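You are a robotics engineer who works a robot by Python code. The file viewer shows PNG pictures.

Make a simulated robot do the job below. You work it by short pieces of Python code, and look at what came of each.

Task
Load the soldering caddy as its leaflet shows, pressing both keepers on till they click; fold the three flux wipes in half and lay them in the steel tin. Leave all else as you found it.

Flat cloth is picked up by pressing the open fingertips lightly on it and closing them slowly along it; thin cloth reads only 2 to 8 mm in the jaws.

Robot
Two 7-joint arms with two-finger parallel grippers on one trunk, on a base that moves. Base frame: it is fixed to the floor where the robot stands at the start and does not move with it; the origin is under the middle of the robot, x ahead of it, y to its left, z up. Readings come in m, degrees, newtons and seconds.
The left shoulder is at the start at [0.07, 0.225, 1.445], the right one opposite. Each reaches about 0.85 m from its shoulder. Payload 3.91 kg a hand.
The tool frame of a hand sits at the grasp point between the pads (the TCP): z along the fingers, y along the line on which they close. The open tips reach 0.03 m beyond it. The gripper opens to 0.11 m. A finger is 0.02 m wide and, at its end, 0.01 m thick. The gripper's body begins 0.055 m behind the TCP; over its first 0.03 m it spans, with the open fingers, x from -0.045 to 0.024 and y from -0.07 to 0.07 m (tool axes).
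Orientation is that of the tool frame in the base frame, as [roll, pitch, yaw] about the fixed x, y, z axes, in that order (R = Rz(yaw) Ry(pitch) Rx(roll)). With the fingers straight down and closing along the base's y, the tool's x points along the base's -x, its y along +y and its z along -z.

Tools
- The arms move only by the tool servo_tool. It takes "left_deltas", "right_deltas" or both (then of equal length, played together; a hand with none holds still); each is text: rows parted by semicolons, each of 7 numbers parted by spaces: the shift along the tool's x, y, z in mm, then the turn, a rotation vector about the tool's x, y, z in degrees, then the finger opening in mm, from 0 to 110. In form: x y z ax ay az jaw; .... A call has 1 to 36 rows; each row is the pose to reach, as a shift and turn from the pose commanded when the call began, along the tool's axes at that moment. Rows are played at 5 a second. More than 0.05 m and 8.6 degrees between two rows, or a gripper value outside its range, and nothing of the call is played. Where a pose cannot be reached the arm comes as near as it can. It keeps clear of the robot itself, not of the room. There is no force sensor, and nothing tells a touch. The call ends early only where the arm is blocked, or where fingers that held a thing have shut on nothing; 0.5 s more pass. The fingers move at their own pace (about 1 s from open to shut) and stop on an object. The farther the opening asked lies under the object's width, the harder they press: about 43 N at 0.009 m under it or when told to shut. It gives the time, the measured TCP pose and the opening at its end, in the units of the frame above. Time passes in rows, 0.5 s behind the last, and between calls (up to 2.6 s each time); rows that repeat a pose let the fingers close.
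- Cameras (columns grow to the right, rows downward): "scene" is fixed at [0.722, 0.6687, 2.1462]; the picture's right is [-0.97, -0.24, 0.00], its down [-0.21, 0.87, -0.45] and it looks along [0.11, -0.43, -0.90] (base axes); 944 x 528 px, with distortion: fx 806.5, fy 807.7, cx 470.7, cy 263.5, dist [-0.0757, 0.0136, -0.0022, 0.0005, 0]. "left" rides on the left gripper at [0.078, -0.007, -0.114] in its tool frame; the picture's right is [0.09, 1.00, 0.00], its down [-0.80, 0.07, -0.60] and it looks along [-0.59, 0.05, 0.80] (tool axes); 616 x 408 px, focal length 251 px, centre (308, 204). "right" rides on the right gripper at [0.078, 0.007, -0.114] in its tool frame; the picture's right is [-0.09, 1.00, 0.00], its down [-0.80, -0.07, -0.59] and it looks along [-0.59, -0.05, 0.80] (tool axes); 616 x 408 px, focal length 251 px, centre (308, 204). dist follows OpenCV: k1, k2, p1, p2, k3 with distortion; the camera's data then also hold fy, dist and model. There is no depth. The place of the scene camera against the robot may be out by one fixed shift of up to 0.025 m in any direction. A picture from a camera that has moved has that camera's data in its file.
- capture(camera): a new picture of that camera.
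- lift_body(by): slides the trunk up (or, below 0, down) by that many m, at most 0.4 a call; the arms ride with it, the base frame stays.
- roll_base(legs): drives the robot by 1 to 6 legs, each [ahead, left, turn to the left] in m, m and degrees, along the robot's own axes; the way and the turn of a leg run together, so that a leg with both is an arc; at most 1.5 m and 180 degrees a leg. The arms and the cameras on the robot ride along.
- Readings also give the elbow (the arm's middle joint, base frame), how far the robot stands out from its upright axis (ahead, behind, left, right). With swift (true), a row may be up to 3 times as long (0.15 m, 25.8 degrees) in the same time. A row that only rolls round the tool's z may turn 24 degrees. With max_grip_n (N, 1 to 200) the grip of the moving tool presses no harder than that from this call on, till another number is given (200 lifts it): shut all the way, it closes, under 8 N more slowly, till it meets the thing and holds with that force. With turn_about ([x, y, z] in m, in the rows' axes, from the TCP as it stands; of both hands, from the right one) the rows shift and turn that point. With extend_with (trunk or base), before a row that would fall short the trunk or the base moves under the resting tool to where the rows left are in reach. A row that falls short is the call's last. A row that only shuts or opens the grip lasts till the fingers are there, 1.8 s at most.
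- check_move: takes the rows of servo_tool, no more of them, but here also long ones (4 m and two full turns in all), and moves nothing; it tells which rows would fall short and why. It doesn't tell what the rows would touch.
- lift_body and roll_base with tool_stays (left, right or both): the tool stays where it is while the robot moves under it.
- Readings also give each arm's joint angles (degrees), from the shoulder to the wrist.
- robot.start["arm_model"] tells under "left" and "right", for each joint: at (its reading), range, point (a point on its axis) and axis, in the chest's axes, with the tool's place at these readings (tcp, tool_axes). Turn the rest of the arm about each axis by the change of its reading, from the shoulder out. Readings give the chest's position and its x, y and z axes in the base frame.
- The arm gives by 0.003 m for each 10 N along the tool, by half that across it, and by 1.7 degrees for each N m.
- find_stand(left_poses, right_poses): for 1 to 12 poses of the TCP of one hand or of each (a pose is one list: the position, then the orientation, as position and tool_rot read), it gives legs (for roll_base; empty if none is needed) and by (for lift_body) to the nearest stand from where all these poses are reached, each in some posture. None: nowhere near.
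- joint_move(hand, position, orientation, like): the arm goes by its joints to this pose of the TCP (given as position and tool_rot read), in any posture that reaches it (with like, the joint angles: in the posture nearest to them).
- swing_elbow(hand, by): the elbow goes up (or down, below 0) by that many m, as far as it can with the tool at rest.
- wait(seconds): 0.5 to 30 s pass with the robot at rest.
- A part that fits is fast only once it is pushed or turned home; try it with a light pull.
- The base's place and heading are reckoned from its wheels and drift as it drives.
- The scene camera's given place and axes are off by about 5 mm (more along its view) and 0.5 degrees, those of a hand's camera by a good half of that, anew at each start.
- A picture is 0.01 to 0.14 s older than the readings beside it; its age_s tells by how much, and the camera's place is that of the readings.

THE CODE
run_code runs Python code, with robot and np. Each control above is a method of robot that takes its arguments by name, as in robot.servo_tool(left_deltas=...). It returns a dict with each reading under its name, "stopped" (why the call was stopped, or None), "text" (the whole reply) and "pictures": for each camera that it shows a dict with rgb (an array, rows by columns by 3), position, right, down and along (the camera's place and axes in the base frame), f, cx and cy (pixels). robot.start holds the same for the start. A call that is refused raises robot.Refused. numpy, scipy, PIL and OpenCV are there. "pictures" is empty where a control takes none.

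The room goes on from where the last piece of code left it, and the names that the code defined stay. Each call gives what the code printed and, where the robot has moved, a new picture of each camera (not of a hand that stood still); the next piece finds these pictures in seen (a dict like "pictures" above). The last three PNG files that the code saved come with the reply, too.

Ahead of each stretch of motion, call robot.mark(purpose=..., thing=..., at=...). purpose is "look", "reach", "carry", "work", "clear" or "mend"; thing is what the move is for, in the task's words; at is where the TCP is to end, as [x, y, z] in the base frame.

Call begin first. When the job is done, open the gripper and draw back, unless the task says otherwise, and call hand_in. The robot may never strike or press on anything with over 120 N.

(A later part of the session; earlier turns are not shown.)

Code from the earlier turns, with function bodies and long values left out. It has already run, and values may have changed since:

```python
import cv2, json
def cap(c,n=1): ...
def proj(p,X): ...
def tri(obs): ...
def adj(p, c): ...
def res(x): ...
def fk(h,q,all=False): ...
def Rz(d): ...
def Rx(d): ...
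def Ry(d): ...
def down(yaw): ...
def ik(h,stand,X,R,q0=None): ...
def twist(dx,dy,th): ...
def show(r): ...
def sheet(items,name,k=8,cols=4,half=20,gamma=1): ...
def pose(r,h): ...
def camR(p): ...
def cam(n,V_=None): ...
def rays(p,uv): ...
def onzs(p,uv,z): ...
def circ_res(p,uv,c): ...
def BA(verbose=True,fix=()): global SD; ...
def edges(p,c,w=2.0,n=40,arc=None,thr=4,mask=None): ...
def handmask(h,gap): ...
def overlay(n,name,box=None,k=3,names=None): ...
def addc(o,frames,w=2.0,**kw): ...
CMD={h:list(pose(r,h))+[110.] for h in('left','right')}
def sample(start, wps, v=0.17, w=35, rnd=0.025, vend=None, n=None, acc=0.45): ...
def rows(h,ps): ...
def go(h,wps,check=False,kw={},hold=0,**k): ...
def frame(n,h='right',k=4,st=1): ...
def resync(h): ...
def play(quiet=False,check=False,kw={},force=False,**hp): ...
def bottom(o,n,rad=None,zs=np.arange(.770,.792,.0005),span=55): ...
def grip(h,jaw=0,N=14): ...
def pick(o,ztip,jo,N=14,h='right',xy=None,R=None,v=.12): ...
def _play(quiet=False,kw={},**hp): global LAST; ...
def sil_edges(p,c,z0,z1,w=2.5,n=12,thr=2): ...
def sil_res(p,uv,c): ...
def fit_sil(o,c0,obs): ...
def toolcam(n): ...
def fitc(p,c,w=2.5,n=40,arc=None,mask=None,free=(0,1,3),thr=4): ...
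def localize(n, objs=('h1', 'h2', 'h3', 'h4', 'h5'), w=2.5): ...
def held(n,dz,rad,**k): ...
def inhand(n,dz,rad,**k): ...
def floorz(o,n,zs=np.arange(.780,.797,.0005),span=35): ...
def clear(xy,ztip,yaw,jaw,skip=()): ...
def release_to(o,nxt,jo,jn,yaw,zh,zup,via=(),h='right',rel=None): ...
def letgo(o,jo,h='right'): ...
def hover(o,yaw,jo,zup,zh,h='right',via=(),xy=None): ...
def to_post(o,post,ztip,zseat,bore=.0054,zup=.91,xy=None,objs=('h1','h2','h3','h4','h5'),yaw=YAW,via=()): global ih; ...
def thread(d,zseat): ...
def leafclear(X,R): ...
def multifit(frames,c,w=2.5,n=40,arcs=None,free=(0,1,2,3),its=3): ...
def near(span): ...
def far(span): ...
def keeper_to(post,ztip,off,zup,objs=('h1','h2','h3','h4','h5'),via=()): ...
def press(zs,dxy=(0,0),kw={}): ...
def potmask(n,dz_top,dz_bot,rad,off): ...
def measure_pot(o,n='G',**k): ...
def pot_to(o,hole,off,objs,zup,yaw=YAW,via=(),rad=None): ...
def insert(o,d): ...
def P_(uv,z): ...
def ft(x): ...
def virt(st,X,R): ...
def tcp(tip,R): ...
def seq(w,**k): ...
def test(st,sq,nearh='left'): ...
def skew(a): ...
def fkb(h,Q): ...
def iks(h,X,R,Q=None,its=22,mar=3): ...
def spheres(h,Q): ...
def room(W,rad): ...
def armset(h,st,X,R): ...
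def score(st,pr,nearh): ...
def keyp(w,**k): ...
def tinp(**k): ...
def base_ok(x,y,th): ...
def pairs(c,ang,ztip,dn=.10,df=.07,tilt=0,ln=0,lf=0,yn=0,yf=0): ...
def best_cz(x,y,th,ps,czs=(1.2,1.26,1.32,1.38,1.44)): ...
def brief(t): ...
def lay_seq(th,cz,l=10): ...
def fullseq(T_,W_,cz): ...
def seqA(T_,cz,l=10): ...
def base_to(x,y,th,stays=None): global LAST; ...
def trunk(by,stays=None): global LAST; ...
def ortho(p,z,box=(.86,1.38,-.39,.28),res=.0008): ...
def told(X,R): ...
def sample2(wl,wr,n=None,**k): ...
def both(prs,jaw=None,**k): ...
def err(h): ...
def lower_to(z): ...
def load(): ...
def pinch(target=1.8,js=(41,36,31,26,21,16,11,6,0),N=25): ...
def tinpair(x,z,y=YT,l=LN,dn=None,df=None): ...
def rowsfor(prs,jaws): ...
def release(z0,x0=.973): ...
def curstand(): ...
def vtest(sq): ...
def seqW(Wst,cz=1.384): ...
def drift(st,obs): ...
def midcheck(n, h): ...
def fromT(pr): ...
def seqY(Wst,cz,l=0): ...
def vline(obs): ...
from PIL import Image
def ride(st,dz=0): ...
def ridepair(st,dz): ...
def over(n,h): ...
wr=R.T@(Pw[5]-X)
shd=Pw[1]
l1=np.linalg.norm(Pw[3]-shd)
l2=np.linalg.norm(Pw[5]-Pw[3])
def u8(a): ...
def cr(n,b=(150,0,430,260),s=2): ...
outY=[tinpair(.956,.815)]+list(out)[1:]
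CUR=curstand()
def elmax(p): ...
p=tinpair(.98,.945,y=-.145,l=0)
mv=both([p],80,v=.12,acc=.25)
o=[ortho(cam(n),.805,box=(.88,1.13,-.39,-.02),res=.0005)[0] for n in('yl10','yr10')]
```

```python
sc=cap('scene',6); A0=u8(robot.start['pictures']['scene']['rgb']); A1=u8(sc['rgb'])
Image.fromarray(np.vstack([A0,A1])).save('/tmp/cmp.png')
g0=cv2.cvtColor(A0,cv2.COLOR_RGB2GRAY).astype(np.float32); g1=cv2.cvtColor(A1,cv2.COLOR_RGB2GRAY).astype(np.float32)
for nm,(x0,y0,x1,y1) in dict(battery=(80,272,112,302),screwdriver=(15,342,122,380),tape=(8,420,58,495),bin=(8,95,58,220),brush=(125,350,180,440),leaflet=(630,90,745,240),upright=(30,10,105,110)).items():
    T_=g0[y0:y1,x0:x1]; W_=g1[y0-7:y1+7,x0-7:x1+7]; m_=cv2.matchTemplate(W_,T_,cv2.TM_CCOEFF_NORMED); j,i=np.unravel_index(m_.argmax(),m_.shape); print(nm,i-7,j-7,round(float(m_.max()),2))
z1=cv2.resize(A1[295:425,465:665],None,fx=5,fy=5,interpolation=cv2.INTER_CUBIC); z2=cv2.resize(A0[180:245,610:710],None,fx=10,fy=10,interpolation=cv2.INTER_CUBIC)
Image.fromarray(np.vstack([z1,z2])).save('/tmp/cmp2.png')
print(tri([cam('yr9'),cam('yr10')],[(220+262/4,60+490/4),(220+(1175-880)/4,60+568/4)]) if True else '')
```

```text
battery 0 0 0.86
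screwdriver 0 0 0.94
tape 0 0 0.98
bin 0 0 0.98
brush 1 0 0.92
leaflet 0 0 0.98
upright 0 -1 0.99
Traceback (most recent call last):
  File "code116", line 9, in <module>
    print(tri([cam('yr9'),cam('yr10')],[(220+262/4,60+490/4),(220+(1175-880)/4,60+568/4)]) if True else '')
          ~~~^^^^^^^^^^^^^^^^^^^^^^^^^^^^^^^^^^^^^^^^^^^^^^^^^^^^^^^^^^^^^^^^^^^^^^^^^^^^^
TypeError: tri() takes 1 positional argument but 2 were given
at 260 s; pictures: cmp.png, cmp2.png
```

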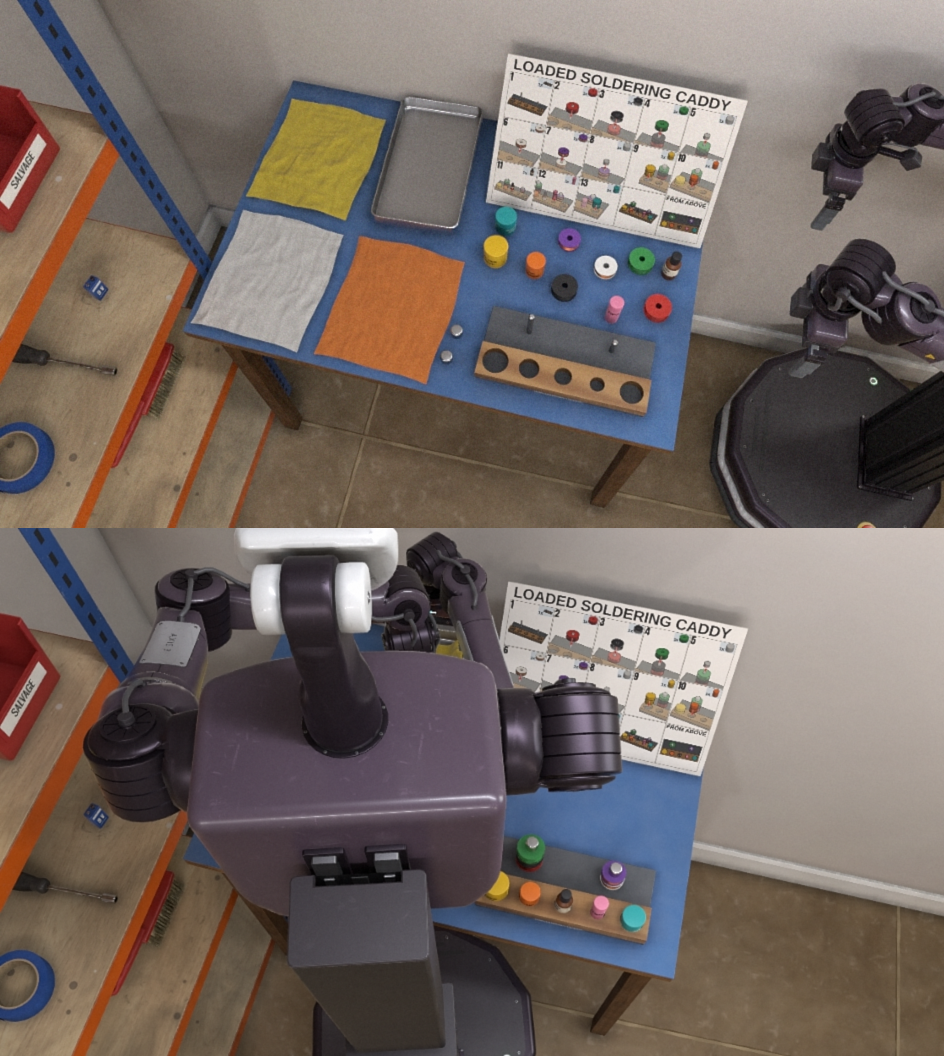

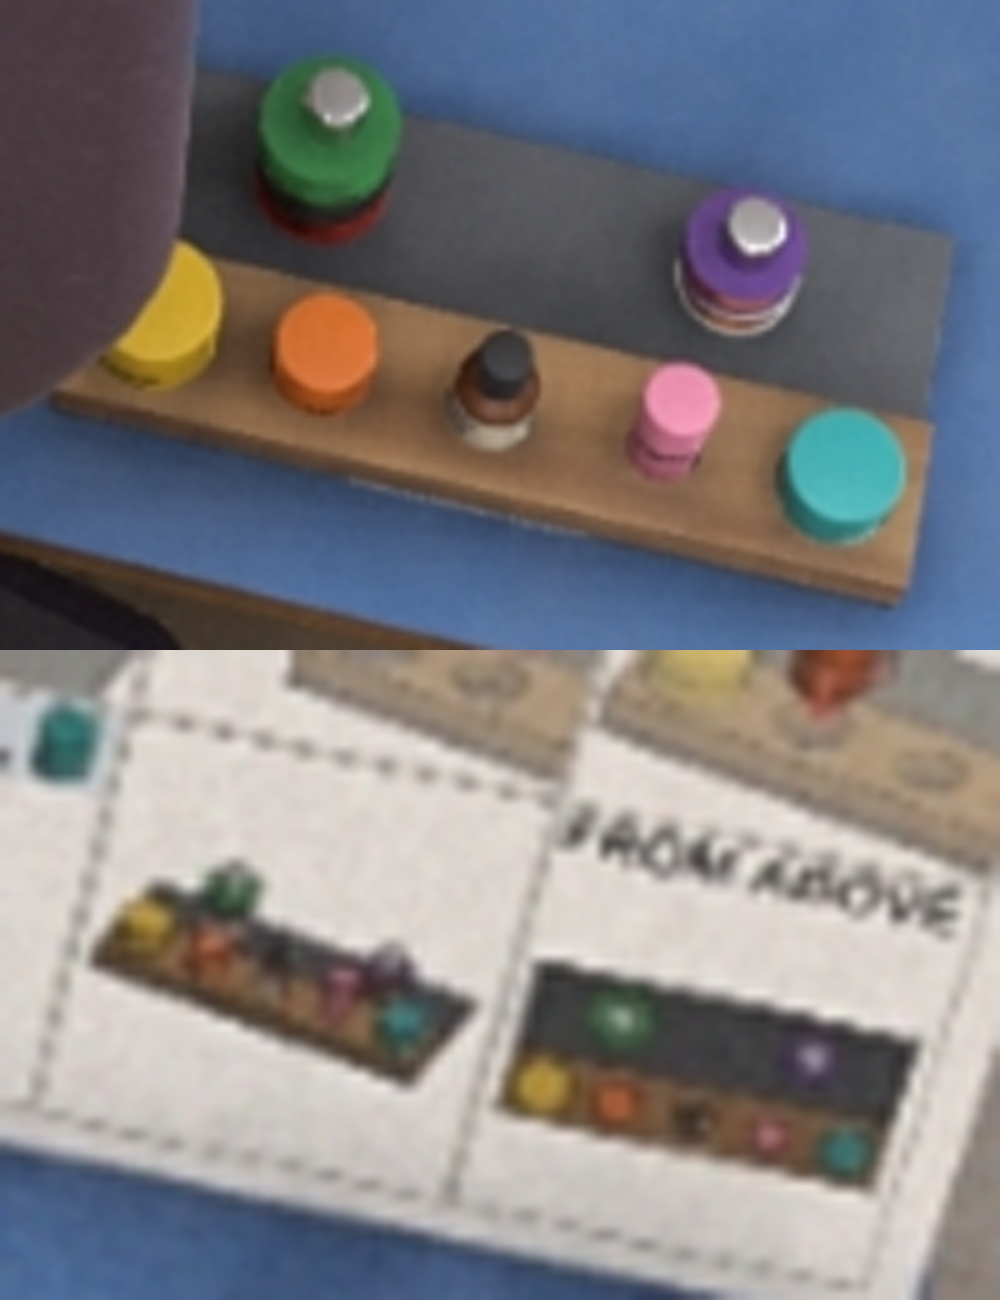

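Request:
hand_in()

```text
Handed in.
```

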